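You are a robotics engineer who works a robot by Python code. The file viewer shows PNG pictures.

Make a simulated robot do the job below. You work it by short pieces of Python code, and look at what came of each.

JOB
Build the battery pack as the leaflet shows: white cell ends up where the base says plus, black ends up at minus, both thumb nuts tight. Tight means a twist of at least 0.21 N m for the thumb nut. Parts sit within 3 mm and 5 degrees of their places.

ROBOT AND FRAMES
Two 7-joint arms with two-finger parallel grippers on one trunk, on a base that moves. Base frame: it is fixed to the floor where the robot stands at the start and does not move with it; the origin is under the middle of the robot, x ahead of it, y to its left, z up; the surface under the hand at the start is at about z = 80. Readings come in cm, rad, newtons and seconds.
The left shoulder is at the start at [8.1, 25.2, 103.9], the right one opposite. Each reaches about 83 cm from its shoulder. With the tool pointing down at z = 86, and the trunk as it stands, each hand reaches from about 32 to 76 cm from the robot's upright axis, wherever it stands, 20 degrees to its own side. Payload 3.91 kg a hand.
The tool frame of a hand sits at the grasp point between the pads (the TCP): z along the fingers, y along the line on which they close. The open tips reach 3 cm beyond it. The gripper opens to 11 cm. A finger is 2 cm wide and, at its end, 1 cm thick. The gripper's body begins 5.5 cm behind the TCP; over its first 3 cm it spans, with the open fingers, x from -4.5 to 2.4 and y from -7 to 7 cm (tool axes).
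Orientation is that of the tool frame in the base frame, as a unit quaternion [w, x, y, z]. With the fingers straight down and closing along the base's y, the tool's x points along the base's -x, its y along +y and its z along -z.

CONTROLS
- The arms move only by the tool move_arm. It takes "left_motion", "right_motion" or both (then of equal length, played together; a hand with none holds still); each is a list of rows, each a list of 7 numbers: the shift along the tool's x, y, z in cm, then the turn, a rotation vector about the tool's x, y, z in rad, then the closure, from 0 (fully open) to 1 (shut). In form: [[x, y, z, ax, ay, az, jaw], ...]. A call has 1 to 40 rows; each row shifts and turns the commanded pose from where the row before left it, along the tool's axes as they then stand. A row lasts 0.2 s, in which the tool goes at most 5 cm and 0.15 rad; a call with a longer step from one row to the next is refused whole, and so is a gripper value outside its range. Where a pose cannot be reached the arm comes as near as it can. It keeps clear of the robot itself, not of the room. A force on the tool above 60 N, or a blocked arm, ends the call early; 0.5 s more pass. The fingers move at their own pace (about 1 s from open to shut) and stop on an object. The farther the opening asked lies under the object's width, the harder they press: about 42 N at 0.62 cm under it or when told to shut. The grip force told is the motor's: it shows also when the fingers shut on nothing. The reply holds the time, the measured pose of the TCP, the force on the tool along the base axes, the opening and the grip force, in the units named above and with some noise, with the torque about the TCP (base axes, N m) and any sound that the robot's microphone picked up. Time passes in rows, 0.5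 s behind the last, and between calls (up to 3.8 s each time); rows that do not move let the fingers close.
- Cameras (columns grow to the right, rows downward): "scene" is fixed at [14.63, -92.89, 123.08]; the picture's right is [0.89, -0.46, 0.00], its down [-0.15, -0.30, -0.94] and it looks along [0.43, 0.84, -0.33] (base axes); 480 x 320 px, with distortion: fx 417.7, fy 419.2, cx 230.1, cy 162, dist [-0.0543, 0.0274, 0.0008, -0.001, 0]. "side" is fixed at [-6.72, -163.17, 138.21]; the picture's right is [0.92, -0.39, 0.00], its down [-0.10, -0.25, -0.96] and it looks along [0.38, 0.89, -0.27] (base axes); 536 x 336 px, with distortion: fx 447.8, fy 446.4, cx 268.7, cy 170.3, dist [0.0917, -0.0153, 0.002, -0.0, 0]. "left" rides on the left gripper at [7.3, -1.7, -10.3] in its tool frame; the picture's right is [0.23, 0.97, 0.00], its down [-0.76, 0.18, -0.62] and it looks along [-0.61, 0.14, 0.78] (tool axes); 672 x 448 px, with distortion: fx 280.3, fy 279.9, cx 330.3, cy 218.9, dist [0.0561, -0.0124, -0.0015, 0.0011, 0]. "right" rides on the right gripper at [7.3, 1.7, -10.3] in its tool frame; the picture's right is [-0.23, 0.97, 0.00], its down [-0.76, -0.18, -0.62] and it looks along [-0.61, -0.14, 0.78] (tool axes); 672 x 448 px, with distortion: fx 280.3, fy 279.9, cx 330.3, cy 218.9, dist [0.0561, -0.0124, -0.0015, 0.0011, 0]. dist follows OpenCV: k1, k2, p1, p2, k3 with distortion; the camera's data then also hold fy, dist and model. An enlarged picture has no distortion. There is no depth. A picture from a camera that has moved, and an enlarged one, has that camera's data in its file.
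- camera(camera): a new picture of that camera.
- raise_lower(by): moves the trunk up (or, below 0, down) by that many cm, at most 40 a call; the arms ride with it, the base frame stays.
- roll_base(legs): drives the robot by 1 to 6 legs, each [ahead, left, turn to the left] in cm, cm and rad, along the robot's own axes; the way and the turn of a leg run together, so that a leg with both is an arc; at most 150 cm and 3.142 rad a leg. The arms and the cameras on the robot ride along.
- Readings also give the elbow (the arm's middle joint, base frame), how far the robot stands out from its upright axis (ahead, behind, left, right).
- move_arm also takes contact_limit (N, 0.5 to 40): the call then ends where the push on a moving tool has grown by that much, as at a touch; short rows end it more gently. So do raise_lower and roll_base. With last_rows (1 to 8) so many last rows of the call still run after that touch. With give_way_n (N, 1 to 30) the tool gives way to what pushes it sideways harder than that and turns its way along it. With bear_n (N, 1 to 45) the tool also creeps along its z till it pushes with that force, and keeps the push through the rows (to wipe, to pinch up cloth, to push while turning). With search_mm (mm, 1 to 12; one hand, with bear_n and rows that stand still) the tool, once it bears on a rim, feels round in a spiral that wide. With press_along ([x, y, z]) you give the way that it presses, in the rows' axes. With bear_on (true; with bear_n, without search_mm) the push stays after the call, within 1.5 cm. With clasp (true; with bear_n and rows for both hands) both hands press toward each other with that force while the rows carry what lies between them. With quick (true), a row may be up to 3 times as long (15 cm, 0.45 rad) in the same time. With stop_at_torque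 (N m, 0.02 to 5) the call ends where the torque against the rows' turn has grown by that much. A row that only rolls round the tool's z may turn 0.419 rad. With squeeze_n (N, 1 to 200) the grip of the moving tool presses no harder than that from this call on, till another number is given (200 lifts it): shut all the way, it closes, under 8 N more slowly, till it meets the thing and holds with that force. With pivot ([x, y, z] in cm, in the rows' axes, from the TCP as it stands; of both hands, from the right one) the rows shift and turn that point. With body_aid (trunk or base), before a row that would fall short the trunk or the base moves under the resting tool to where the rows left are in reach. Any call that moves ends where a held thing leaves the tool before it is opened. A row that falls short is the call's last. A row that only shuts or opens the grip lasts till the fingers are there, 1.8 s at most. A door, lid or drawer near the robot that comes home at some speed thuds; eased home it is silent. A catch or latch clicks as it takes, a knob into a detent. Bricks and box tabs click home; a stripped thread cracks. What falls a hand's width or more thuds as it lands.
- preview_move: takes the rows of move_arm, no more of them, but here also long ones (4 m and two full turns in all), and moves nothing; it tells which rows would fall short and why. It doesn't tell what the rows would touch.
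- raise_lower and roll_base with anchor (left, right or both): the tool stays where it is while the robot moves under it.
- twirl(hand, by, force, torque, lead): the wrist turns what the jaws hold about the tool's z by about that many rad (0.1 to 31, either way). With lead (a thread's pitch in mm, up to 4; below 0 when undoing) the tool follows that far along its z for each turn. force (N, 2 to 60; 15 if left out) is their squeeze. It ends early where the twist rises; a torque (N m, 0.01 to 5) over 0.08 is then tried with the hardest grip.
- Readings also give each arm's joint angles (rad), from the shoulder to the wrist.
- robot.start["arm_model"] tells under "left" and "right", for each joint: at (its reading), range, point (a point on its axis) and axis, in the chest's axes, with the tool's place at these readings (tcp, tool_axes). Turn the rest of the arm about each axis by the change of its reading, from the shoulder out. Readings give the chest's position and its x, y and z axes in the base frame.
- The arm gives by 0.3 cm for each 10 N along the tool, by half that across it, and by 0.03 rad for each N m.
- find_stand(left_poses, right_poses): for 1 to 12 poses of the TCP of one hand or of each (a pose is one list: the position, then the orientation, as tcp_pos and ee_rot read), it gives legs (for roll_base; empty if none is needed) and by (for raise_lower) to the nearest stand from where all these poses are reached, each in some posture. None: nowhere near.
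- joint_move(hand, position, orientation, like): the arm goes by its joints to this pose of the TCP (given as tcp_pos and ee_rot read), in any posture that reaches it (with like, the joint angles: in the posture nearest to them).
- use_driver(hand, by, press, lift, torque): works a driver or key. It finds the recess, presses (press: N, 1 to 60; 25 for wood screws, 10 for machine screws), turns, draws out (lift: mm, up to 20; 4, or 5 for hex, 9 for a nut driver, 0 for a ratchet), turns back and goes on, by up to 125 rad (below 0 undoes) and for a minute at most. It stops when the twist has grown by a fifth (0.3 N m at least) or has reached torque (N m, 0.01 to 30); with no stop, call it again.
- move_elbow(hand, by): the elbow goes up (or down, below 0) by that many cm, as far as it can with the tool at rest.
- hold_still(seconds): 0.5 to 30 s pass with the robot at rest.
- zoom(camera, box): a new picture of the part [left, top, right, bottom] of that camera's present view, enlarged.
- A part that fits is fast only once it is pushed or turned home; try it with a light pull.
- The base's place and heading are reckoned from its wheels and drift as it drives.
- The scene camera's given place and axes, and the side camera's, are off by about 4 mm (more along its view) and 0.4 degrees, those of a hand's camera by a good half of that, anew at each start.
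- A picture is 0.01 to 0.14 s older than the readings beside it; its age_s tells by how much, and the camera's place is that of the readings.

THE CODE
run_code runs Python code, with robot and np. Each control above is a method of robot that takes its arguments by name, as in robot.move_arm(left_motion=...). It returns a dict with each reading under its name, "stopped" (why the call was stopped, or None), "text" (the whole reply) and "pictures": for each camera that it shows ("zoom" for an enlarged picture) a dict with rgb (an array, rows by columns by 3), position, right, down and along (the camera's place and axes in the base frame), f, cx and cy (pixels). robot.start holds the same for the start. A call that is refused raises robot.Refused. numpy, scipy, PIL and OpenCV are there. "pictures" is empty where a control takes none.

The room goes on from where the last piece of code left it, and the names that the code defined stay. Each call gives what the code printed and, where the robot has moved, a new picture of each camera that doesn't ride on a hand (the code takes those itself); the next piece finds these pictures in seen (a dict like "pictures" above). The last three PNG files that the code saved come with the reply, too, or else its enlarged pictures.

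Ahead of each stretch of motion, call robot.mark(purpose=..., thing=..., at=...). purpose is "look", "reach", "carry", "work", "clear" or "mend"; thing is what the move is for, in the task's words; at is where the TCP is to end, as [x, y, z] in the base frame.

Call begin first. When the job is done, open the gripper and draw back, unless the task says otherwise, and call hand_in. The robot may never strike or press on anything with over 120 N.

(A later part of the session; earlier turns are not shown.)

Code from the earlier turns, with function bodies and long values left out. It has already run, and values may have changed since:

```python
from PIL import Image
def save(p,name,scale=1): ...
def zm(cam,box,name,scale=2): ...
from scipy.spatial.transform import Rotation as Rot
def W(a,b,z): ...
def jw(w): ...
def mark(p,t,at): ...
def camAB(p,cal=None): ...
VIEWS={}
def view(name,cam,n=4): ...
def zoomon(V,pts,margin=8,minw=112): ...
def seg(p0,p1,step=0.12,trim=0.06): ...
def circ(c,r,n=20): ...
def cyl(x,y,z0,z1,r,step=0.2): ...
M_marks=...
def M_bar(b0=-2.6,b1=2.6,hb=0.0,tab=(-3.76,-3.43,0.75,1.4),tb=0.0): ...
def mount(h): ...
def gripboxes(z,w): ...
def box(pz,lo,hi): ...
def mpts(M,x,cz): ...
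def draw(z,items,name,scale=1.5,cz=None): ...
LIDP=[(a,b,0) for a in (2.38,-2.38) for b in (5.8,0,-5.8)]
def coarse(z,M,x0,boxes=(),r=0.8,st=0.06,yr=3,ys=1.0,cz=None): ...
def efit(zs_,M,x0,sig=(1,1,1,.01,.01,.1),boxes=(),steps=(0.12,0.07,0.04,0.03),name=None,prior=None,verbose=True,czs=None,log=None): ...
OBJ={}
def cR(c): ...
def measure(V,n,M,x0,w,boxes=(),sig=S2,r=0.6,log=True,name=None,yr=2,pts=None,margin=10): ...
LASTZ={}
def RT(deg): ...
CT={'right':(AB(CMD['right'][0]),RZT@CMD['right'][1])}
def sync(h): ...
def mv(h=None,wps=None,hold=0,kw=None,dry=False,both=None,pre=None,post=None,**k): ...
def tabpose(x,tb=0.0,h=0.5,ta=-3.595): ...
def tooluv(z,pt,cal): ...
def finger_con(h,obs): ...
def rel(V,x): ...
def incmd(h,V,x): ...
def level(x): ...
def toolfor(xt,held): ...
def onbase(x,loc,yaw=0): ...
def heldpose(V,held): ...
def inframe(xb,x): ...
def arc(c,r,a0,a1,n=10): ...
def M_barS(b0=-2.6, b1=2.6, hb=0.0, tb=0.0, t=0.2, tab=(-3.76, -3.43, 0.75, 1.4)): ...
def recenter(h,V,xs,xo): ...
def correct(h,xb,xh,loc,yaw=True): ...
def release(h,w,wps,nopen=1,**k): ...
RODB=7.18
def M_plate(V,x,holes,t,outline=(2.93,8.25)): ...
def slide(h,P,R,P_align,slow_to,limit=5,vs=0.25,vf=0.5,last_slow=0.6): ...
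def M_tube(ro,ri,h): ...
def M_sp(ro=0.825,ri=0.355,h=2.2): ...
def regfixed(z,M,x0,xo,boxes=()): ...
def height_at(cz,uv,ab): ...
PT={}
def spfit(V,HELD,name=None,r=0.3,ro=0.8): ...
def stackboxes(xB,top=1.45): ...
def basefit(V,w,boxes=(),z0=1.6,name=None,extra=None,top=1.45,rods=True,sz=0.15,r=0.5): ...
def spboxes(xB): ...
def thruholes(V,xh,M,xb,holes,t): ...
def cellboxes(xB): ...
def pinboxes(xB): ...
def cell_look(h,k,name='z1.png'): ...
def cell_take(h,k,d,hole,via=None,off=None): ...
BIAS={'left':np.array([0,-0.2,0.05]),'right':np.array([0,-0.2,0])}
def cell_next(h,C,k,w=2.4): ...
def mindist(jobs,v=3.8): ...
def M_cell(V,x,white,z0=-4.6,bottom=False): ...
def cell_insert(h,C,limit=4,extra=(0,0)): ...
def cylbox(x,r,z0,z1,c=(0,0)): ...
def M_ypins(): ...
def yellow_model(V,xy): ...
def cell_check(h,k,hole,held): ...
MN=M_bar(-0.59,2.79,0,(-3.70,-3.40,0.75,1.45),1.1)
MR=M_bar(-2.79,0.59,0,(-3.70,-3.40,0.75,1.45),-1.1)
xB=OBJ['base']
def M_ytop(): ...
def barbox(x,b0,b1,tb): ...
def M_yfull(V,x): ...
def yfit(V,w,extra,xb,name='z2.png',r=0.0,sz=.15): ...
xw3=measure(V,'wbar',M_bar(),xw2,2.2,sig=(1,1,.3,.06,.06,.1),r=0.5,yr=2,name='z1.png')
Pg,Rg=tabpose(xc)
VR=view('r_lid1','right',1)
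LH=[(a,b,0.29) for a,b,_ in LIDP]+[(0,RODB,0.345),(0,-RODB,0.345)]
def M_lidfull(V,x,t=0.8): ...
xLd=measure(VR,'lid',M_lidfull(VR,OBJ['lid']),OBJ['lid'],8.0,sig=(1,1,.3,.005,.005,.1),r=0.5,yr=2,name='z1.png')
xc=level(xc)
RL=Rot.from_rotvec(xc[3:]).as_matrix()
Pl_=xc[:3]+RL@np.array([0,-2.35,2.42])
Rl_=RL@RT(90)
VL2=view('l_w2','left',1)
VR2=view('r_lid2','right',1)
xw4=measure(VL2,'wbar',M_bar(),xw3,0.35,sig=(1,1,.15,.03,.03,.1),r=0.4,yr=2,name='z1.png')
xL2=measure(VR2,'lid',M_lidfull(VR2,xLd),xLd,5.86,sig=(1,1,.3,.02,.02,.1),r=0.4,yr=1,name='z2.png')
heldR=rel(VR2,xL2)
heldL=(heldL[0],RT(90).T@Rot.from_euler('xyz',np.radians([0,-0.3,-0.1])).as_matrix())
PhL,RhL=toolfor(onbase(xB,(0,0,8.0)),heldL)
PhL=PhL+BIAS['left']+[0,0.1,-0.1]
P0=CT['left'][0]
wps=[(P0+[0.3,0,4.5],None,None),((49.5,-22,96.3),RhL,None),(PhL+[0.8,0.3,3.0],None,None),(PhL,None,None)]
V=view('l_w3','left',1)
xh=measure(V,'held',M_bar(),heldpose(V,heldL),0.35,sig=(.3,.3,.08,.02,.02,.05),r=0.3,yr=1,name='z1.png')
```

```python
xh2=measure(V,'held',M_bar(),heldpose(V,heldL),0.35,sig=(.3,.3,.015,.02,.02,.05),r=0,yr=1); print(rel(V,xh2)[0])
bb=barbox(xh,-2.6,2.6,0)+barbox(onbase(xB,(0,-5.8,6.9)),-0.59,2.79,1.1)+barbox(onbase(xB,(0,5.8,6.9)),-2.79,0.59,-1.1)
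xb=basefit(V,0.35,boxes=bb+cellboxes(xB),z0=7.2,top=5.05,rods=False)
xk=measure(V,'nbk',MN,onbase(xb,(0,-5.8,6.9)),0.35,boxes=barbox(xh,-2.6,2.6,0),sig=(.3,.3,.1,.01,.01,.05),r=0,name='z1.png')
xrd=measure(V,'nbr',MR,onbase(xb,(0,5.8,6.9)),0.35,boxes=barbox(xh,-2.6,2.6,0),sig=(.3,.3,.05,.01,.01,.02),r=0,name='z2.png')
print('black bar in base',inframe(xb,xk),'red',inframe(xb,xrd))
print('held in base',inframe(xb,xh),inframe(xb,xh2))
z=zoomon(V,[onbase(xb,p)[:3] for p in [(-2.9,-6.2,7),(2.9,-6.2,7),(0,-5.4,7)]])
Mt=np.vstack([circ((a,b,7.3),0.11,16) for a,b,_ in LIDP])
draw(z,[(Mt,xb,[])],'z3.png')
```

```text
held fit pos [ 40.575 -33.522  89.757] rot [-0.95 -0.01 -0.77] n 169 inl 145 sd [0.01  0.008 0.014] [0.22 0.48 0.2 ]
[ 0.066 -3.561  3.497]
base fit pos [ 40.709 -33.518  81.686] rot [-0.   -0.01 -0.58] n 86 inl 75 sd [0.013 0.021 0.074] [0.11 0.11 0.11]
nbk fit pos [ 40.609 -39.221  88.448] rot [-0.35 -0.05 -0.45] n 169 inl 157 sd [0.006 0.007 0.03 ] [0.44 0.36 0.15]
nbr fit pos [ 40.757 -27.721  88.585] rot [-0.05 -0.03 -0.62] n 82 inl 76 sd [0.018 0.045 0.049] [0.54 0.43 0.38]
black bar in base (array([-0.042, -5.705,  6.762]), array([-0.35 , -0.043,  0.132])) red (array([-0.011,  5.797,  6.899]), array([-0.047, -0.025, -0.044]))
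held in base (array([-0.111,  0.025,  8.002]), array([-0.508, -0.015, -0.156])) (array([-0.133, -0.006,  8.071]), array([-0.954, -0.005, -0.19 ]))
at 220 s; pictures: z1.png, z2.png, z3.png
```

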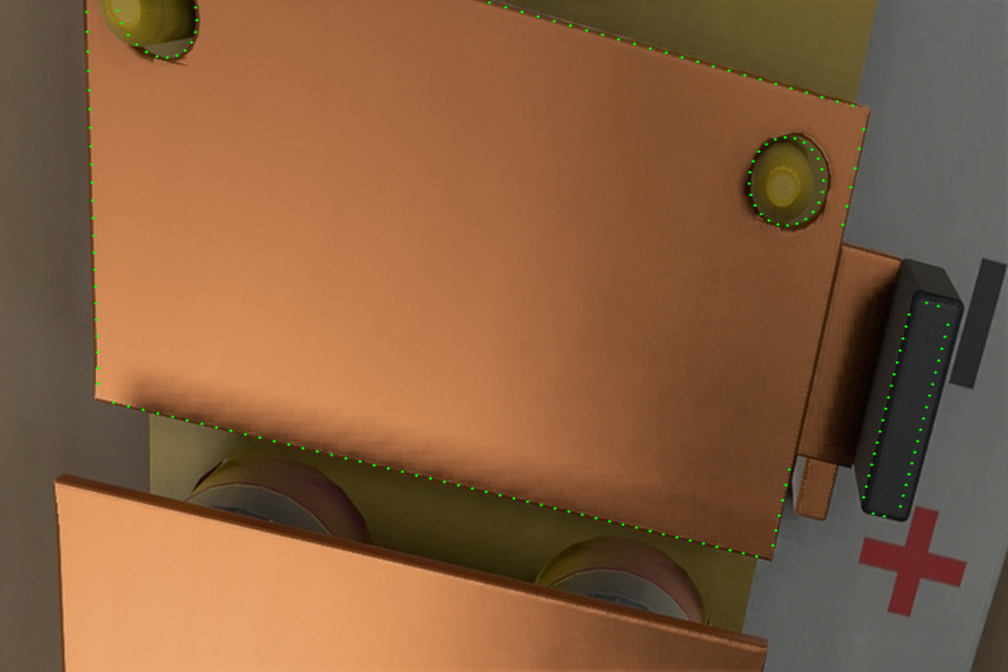

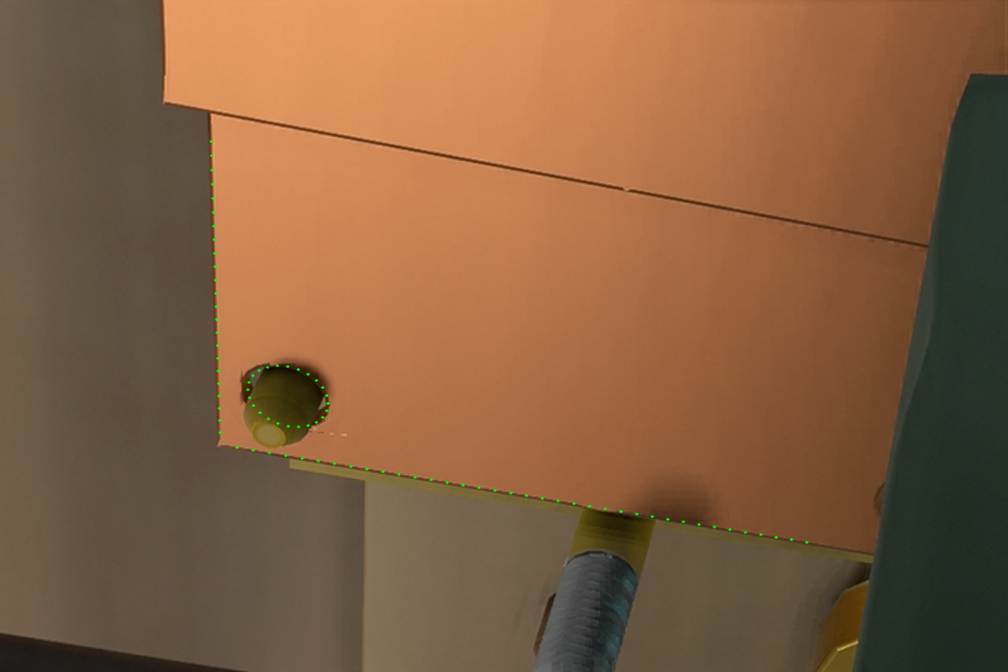

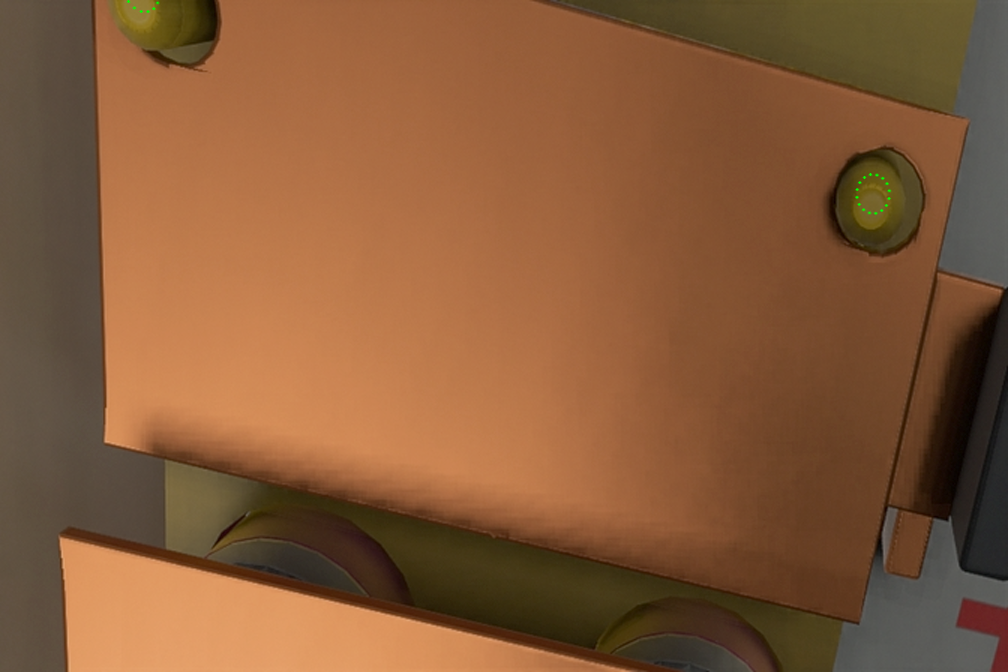

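```python
P,R=correct('left',xb,xh,(0,0.04,7.02)); Pa=P.copy(); Pa[2]=CT['left'][0][2]-0.3
print(P-CT['left'][0])
mark('carry','wide top bar',W(*P))
r=slide('left',P,R,Pa,P[2],limit=3,vf=0.3)
V=view('l_w4','left',1)
xh=measure(V,'held',M_bar(),heldpose(V,rel(VIEWS['l_w3'],xh)),0.35,sig=(.3,.3,.08,.02,.02,.05),r=0,yr=1,name='z1.png')
bb=barbox(xh,-2.6,2.6,0)+barbox(onbase(xB,(0,-5.8,6.9)),-0.59,2.79,1.1)+barbox(onbase(xB,(0,5.8,6.9)),-2.79,0.59,-1.1)
xb=basefit(V,0.35,boxes=bb+cellboxes(xB),z0=7.2,top=5.05,rods=False)
xk=measure(V,'nbk',MN,onbase(xb,(0,-5.75,6.85)),0.35,boxes=barbox(xh,-2.6,2.6,0),sig=(.3,.3,.1,.01,.01,.05),r=0)
print('held in base',inframe(xb,xh),'black',inframe(xb,xk),rel(V,xh)[0])
```

```text
[ 0.111  0.004 -0.982]
t=221.6 stopped=None
 left ab=[ 37.176 -33.327  92.38 ] yaw=89.50 tilt(a,b)=[-0.32  0.04] F=[-1.3  0.3 -0.8] M=[0. 0. 0.] open=0.28 grip=42.5 elbow=[ 42.9  -2.6 110.9] q=[ 2.37 -0.07 -1.52  1.77 -1.35  1.56  0.25] 
 left joints allow a turn about the tool's z of: [3.142, -2.793]
held fit pos [ 40.726 -33.248  88.729] rot [-0.49 -0.1  -0.72] n 170 inl 157 sd [0.008 0.013 0.028] [0.25 0.46 0.17]
base fit pos [ 40.627 -33.307  81.747] rot [-0.   -0.   -0.47] n 82 inl 73 sd [0.012 0.017 0.063] [0.11 0.11 0.11]
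nbk fit pos [ 40.557 -39.028  88.556] rot [-0.24 -0.04 -0.31] n 163 inl 153 sd [0.006 0.006 0.029] [0.43 0.36 0.14]
held in base (array([0.099, 0.06 , 6.982]), array([-0.494, -0.101, -0.252])) black (array([-0.023, -5.722,  6.809]), array([-0.235, -0.043,  0.16 ])) [ 0.031 -3.588  3.591]
at 222 s; pictures: scene, side, z1.png
```

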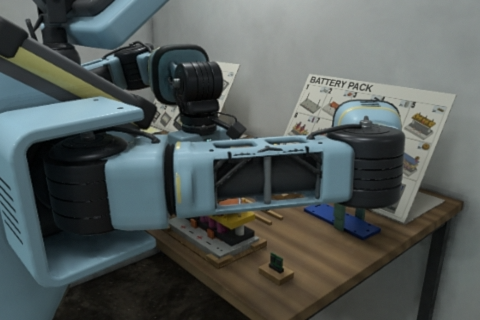

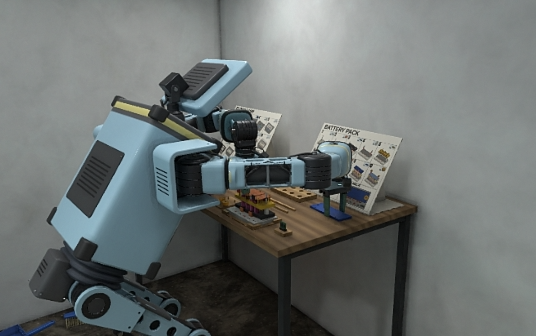

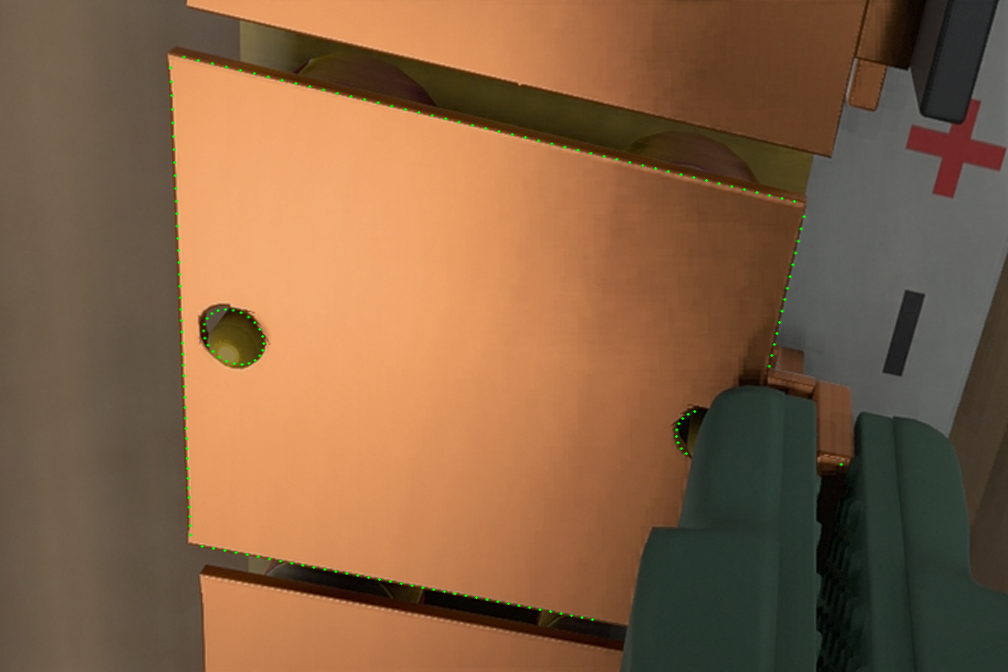

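```python
P0=CT['left'][0].copy()
mark('clear','wide top bar',W(*(P0+[0,0,3.5])))
r=release('left',1.3,[(P0+[0,0,3.5],None,None)],v=2.2)
V=view('l_w5','left',1)
xb=basefit(V,1.3,boxes=barbox(onbase(xB,(0,0,6.9)),-2.6,2.6,0)+barbox(onbase(xB,(0,-5.8,6.9)),-0.59,2.79,1.1)+barbox(onbase(xB,(0,5.8,6.9)),-2.79,0.59,-1.1),z0=7.2,top=5.05,rods=False)
xk=measure(V,'nbk',MN,onbase(xb,(0,-5.75,6.85)),1.3,sig=(.3,.3,.1,.02,.02,.05),r=0)
xm=measure(V,'wb',M_bar(),onbase(xb,(0,0.03,6.85)),1.3,sig=(.3,.3,.1,.02,.02,.05),r=0)
xrd=measure(V,'nbr',MR,onbase(xb,(0,5.8,6.85)),1.3,sig=(.3,.3,.1,.02,.02,.05),r=0)
for x in (xk,xm,xrd): print(inframe(xb,x))
z=zoomon(V,[onbase(xb,p)[:3] for p in [(-5,-8.5,5),(3,-8.5,7),(3,8,7),(-4,8,7)]]); save(z,'z1.png',1.5)
heldR=(heldR[0],RT(90).T@Rot.from_euler('xyz',np.radians([-0.2,0,-0.07])).as_matrix())
PhR,RhR=toolfor(onbase(xB,(0,0,10.2)),heldR); PhR=PhR+BIAS['right']*[1,1,0]
Pn=PT['nutL']+[0.1,-0.15,0]; Pn[2]=88.3
Pr=CT['right'][0]
jobs={'right':[(Pr+[0,0,5.5],None,None),((56,-43,96.5),RhR,None),(PhR+[1.2,-0.3,2.0],None,None),(PhR,None,None)],
      'left':[((38.5,-20,96.5),None,jw(3)),(Pn+[0,0,5],RT(90),jw(4.4)),(Pn,None,None)]}
print(PhR,mindist(jobs)); mv(both=jobs,v=3.4,dry=True)
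```

```text
t=222.9 stopped=None
 left ab=[ 37.174 -33.337  95.88 ] yaw=89.50 tilt(a,b)=[-0.32  0.04] F=[-0.4  0.5  0.3] M=[0.03 0.   0.01] open=1.31 grip=0.0 elbow=[ 41.8  -2.6 113. ] q=[ 2.42 -0.07 -1.46  1.74 -1.29  1.61  0.24] 
 left joints allow a turn about the tool's z of: [3.142, -2.967]
base fit pos [ 40.604 -33.361  81.818] rot [-0.    0.   -0.59] n 129 inl 114 sd [0.008 0.016 0.05 ] [0.11 0.11 0.08]
nbk fit pos [ 40.519 -39.096  88.691] rot [-0.38 -0.1  -0.46] n 161 inl 150 sd [0.006 0.006 0.038] [0.6  0.44 0.14]
wb fit pos [ 40.689 -33.31   88.727] rot [-0.84 -0.66 -0.9 ] n 217 inl 197 sd [0.005 0.012 0.029] [0.27 0.4  0.16]
nbr fit pos [ 40.711 -27.559  88.786] rot [ 2.23  0.14 -0.22] n 104 inl 95 sd [0.027 0.062 0.085] [0.6  0.76 0.41]
(array([-0.026, -5.736,  6.874]), array([-0.379, -0.099,  0.131]))
(array([0.084, 0.052, 6.909]), array([-0.84 , -0.664, -0.31 ]))
(array([0.046, 5.803, 6.968]), array([2.229, 0.148, 0.377]))
[ 40.795 -35.735  94.44 ] [32.0, 32.0, 33.0, 32.0, 31.0, 29.0, 28.0, 27.0, 26.0, 25.0, 23.0, 22.0, 22.0]
13 every row is in reach
at 223 s; pictures: scene, side, z1.png
```

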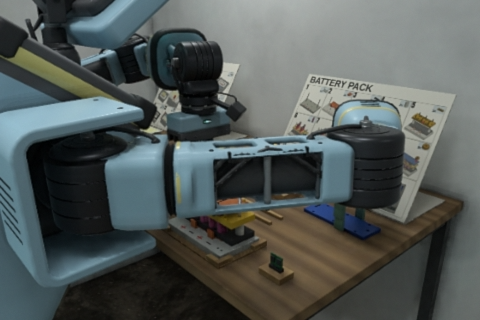

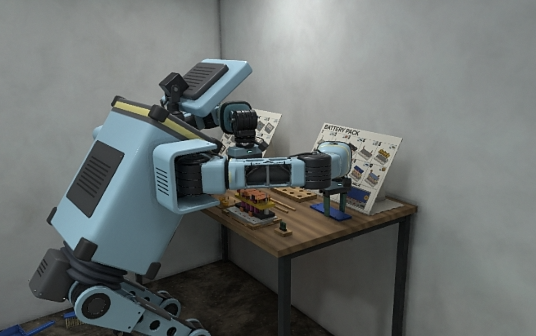

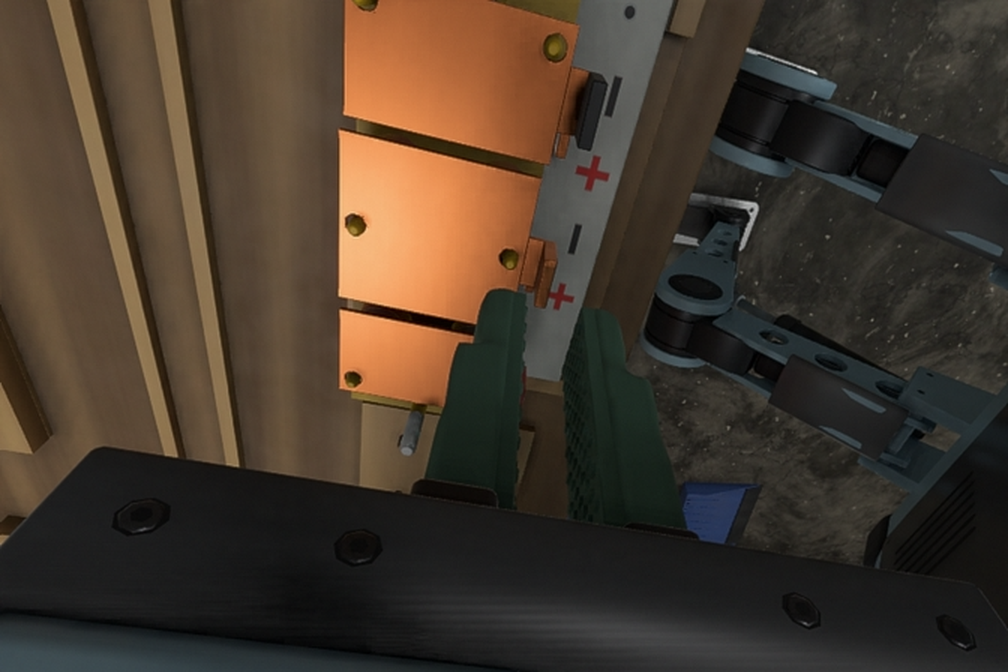

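```python
mark('carry','lid',W(*PhR))
r=mv(both=jobs,v=3.4,hold=1)
V=view('r_lid3','right',1); VL=view('l_n1','left',1)
x0=heldpose(V,heldR)
xh=measure(V,'held',M_lidfull(V,x0),x0,5.86,sig=(.3,.3,.15,.03,.03,.05),r=0.3,yr=1,name='z1.png')
print(rel(V,xh)[0],np.degrees(Rot.from_matrix(RT(90)@rel(V,xh)[1]).as_rotvec()))
save(V,'z2.png',2); save(VL,'z3.png',2)
```

```text
t=225.8 stopped=None
 right ab=[ 40.504 -35.758  94.4  ] yaw=89.50 tilt(a,b)=[ 0.07 -0.09] F=[-0.6  0.  -1.2] M=[-0.01  0.02  0.  ] open=5.77 grip=41.6 elbow=[ 37.8 -66.3 111.8] q=[ 2.43  0.67 -1.54  2.22  1.86 -1.6   0.01]
 left ab=[ 38.947 -13.877  88.47 ] yaw=89.91 tilt(a,b)=[-0.18 -0.14] F=[-0.5  0.3  0.1] M=[ 0.02 -0.01  0.  ] open=4.38 grip=0.1 elbow=[ 39.6  17.1 107.5] q=[ 2.26  0.55 -1.56  2.24 -1.45  1.57  0.12] 
 left joints allow a turn about the tool's z of: [3.142, -2.967] | right joints allow a turn about the tool's z of: [3.142, -2.967]
held fit pos [ 40.645 -33.141  92.034] rot [-0.18  0.13 -0.63] n 192 inl 161 sd [0.007 0.005 0.018] [0.27 0.37 0.08]
[-2.433  0.021  2.45 ] [-0.03   0.122 -0.101]
at 226 s; pictures: scene, side, z1.png, z2.png, z3.png
```

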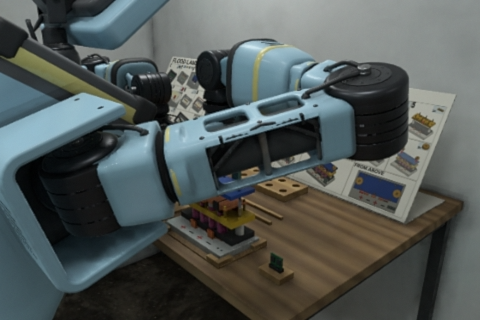

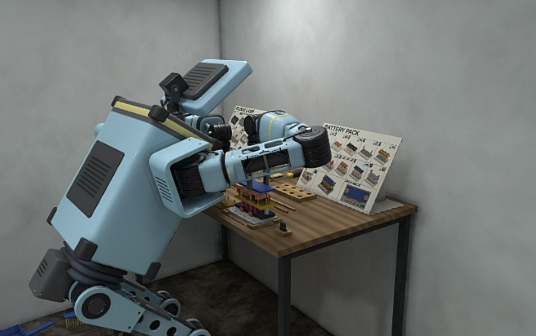

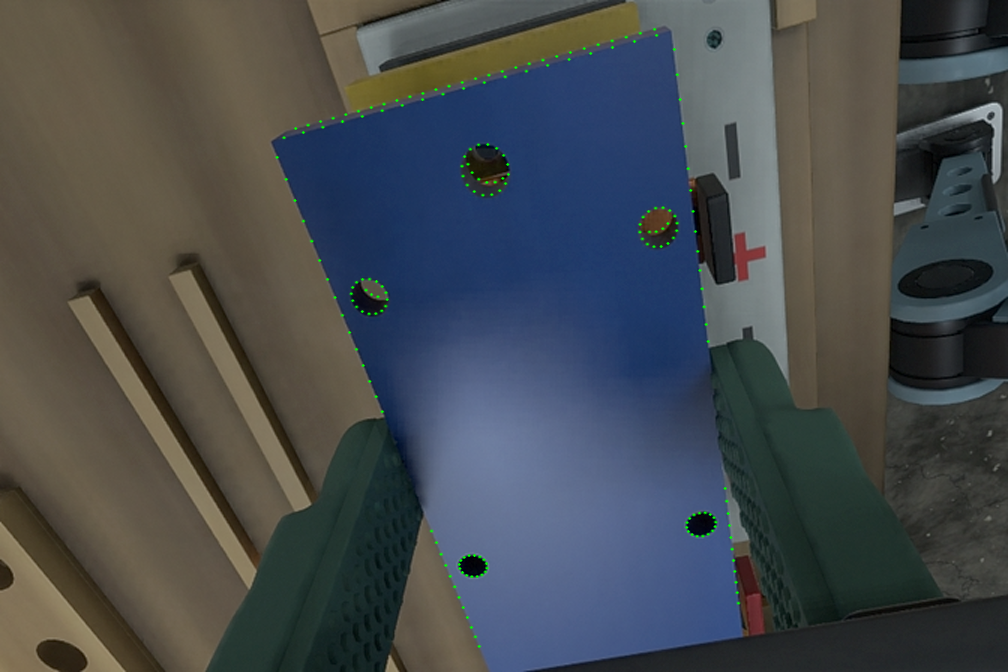

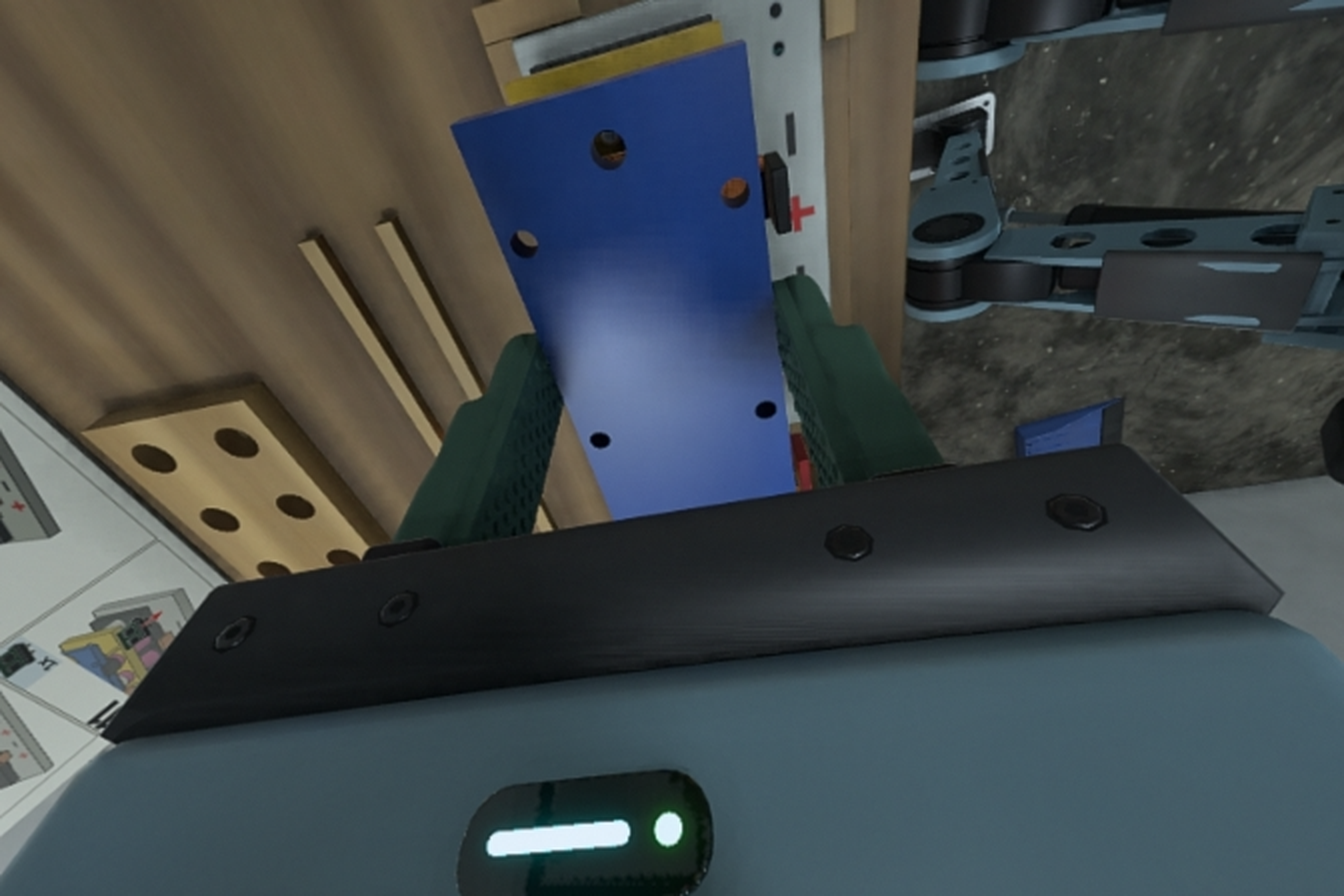

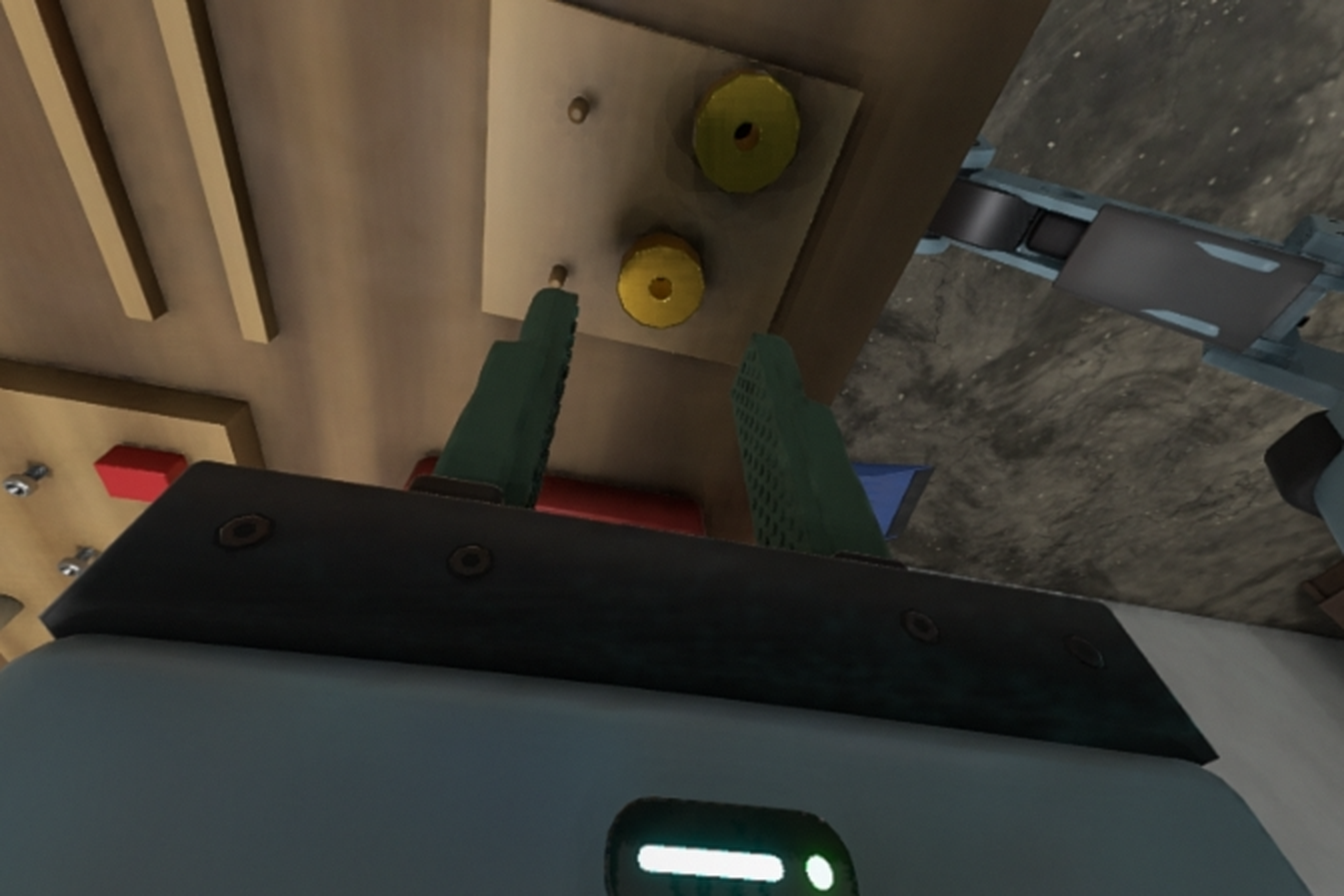

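```python
lb=[box(xh,(-3.0,-8.32,-0.87),(3.0,8.32,0.05))]
tabs=[box(xB,(-3.9,b-.85,6.6),(-2.8,b+.85,8.4)) for b in (-4.7,0,4.7)]
xb=basefit(V,5.86,boxes=lb+tabs,z0=7.2,top=5.05,rods=False,name='z1.png')
xy=yfit(V,5.86,lb+tabs,xb,sz=0.05,name='z2.png')
print('held in base',inframe(xb,xh),'held in yellow',inframe(xy,xh),'yel in base',inframe(xb,xy))
z=zoomon(V,[onbase(xh,p)[:3] for p in [(-.6,-7.8,0),(.6,-6.6,0)]])
Mrod=np.vstack([circ((0,-RODB,8.87),0.2,20),circ((0,-RODB,8.75),0.3,20),cyl(0,-RODB,6.9,8.7,0.3)])
draw(z,[(Mrod,xb,[]),(M_lidfull(V,xh),xh,[])],'z3.png')
print(M_marks[:,:3].min(0),M_marks[:,:3].max(0))
```

```text
base fit pos [ 40.622 -33.194  81.785] rot [ 0.   -0.   -0.41] n 69 inl 63 sd [0.019 0.022 0.08 ] [0.11 0.11 0.18]
yel fit pos [ 40.675 -33.196  86.787] rot [-0.02 -0.   -0.52] n 80 inl 80 sd [0.025 0.005 0.046] [0.11 0.11 0.13]
held in base (array([ 0.023,  0.053, 10.249]), array([-0.184,  0.133, -0.219])) held in yellow (array([-0.03 ,  0.052,  5.247]), array([-0.164,  0.133, -0.11 ])) yel in base (array([ 0.052, -0.001,  5.002]), array([-0.02 ,  0.   , -0.109]))
[-5.865 -7.99   0.   ] [-4.495  4.885  0.   ]
at 226 s; pictures: z1.png, z2.png, z3.png
```

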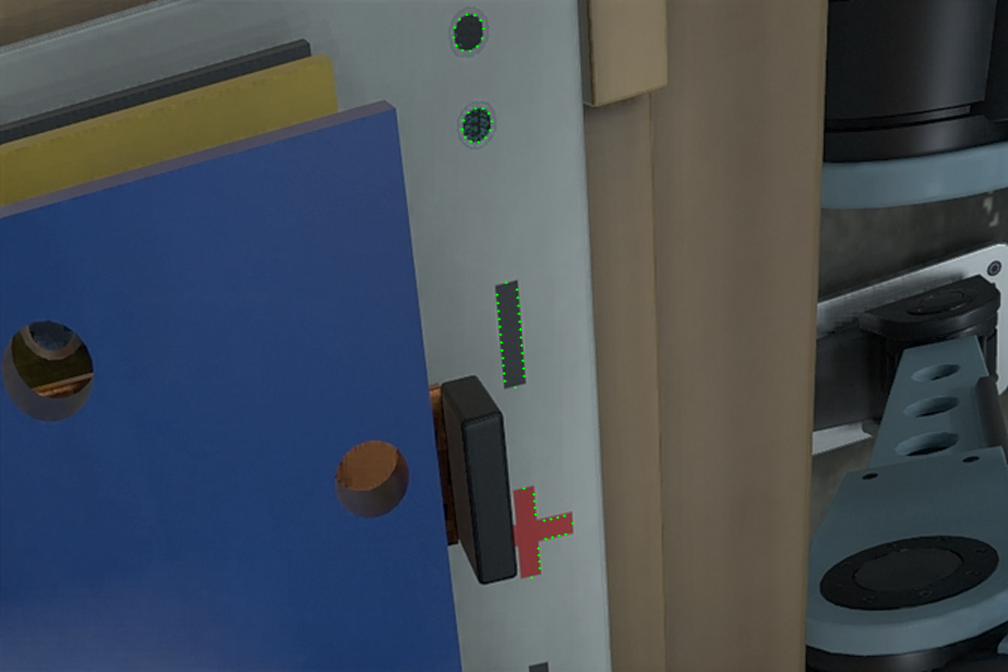

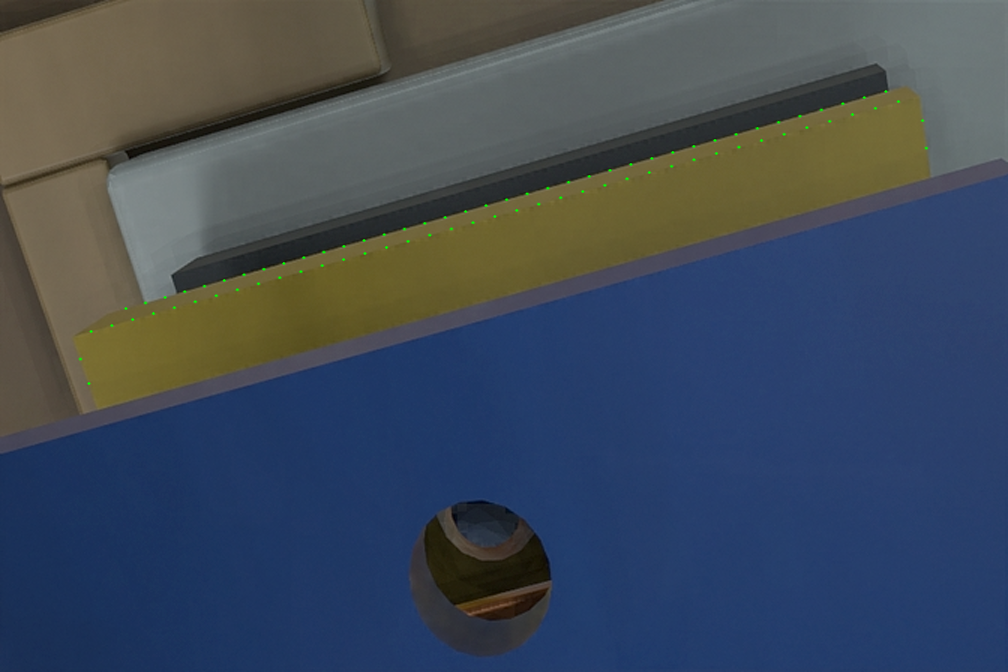

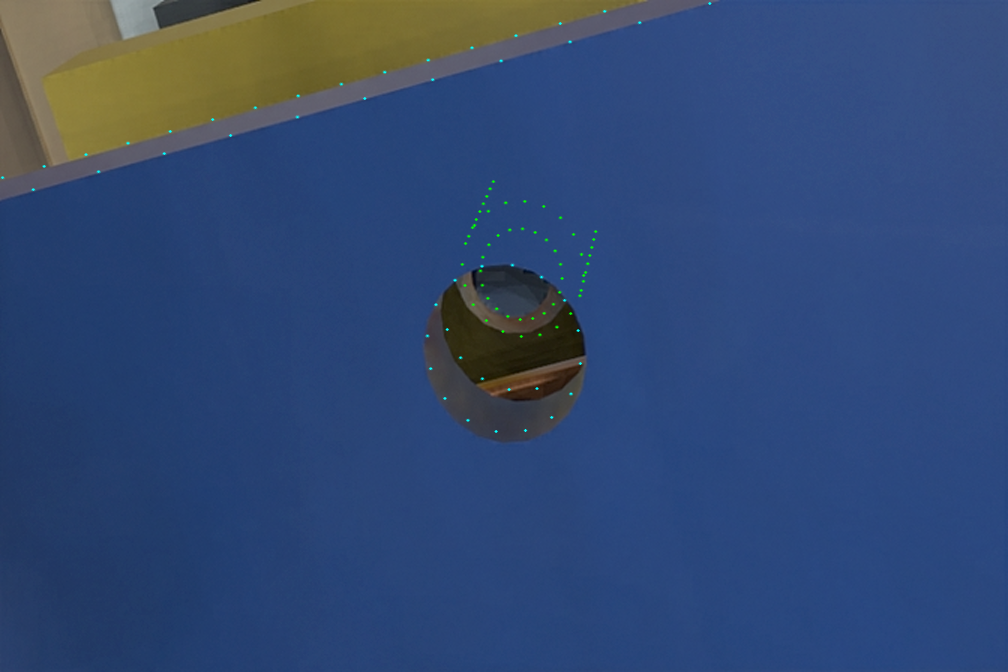

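```python
P,R=correct('right',xy,xh,(0.005,0.02,2.78),yaw=False); Pa=P.copy(); Pa[2]=CT['right'][0][2]-0.3
print(P-CT['right'][0])
mark('carry','lid',W(*P))
r=slide('right',P,R,Pa,P[2],limit=4,vf=0.3)
V=view('r_lid4','right',1)
x0=heldpose(V,heldR)
xh=measure(V,'held',M_lidfull(V,x0),x0,5.86,sig=(.3,.3,.15,.03,.03,.05),r=0.2,yr=1,name='z1.png')
lb=[box(xh,(-3.0,-8.32,-0.87),(3.0,8.32,0.05))]
xb=basefit(V,5.86,boxes=lb+tabs,z0=7.2,top=5.05,rods=False)
xy=yfit(V,5.86,lb+tabs,xb,sz=0.05,name=None)
print('held in base',inframe(xb,xh),'held in yellow',inframe(xy,xh),rel(V,xh)[0])
z=zm('side',[225,178,285,218],'z2.png')
```

```text
[ 0.035 -0.033 -2.467]
t=228.5 stopped=None
 right ab=[ 40.564 -35.854  91.95 ] yaw=89.50 tilt(a,b)=[ 0.07 -0.09] F=[-0.7  0.3 -1.2] M=[-0.04 -0.02  0.  ] open=5.77 grip=41.7 elbow=[ 38.3 -66.5 110. ] q=[ 2.38  0.68 -1.57  2.24  1.8  -1.58  0.02] 
 right joints allow a turn about the tool's z of: [3.142, -2.967]
held fit pos [ 40.766 -33.17   89.558] rot [-0.05  0.18 -0.5 ] n 190 inl 150 sd [0.007 0.005 0.019] [0.28 0.41 0.08]
base fit pos [ 40.668 -33.201  81.792] rot [ 0.    0.   -0.53] n 54 inl 48 sd [0.027 0.027 0.08 ] [0.11 0.11 0.25]
yel fit pos [ 40.668 -33.187  86.793] rot [-0.01 -0.   -0.49] n 76 inl 76 sd [1.   0.01 0.05] [0.11 0.11 0.12]
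held in base (array([0.097, 0.032, 7.766]), array([-0.051,  0.177,  0.032])) held in yellow (array([0.097, 0.017, 2.765]), array([-0.037,  0.177, -0.012])) [-2.43   0.018  2.455]
at 229 s; pictures: scene, side, z1.png, z2.png
```

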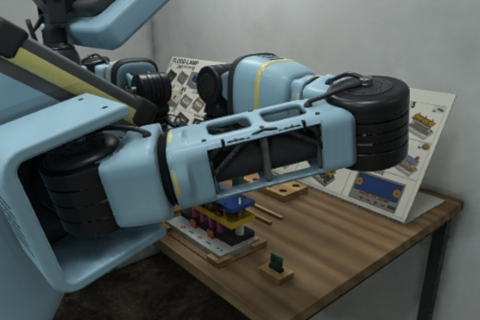

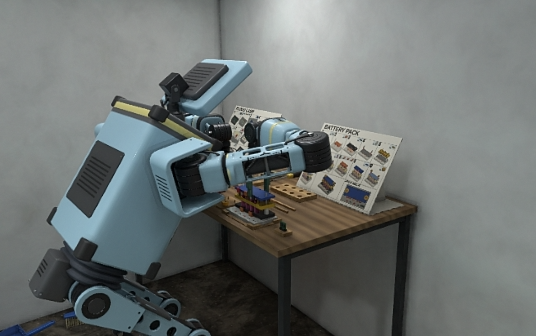

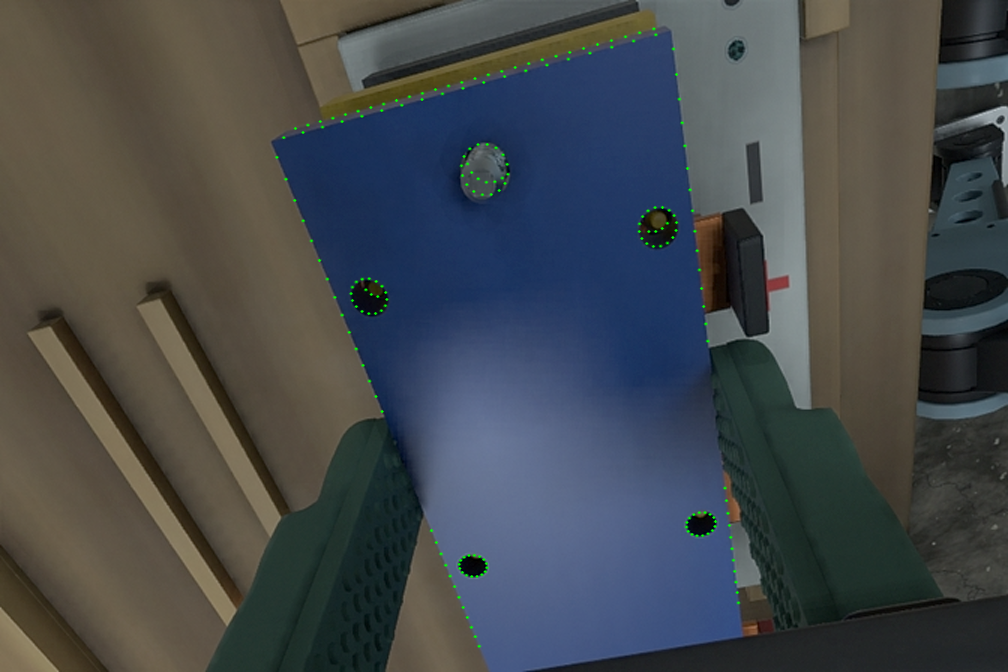

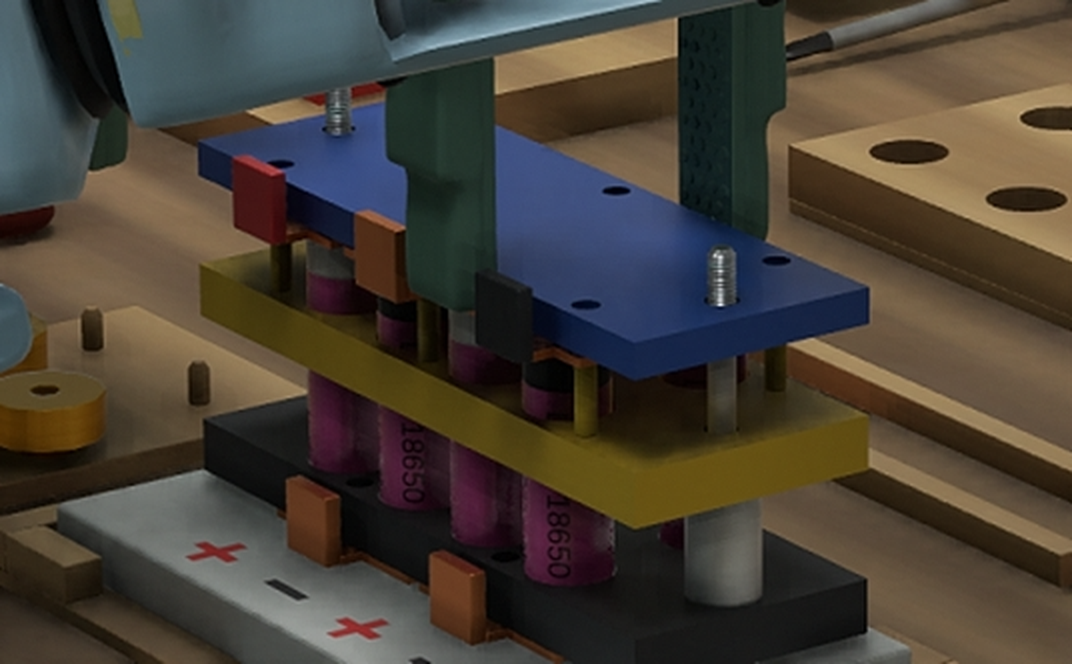

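```python
VL=view('l_n2','left',1)
def M_nut(V,x,af=2.7,t=1.0,rh=0.33,sides=True):
    Rr=af/2/np.cos(np.pi/12); ang=np.radians(15+30*np.arange(13)); vs=np.c_[Rr*np.cos(ang),Rr*np.sin(ang),0*ang]
    o=Rot.from_rotvec(x[3:6]).inv().apply(camAB(V)['position']-x[:3]); L=[circ((0,0,0),rh,20)]
    for p,q in zip(vs[:-1],vs[1:]):
        L.append(seg(p+(q-p)*0.1,q-(q-p)*0.1,0.1)); m=(p+q)/2; n=m/np.linalg.norm(m)
        if sides and (o-m)@n>2.0: L.append(seg(p+(q-p)*0.1-[0,0,t],q-(q-p)*0.1-[0,0,t],0.1))
    return np.vstack(L)
def nutfit(V,p0,w,name=None,sig=(1,1,.2,.01,.01,1),boxes=(),r=0.4,yaws=(0,10,20),rot=(0,0),**k):
    bx=gripboxes(V,w)+list(boxes); x0=np.r_[p0,rot,0]; z=zoomon(V,mpts(M_nut(V,x0,**k),x0,camAB(V))[0],margin=12)
    x=coarse(z,M_nut(V,x0,**k),x0,bx,r=r,st=0.04,yr=15,ys=3)
    x=efit(z,M_nut(V,x,**k),x,sig,bx,prior=np.r_[x0[:5],x[5]]); LASTZ['nut']=z
    if name: draw(z,[(M_nut(V,x,**k),x,bx)],name)
    return x
xnL=nutfit(VL,PT['nutL'],4.4,'z1.png'); xnR=nutfit(VL,PT['nutR'],4.4,'z2.png')
z=zm('side',[205,190,245,215],'z3.png')
```

```text
fit pos [ 39.074 -13.815  81.999] rot [ 0.02 -0.05 -0.52] n 84 inl 83 sd [0.008 0.023 0.057] [0.46 0.5  2.14]
 fit pos [ 37.822 -18.41   82.028] rot [0.08 0.03 9.87] n 76 inl 76 sd [0.011 0.01  0.055] [0.52 0.52 2.1 ]
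at 229 s; pictures: z1.png, z2.png, z3.png
```

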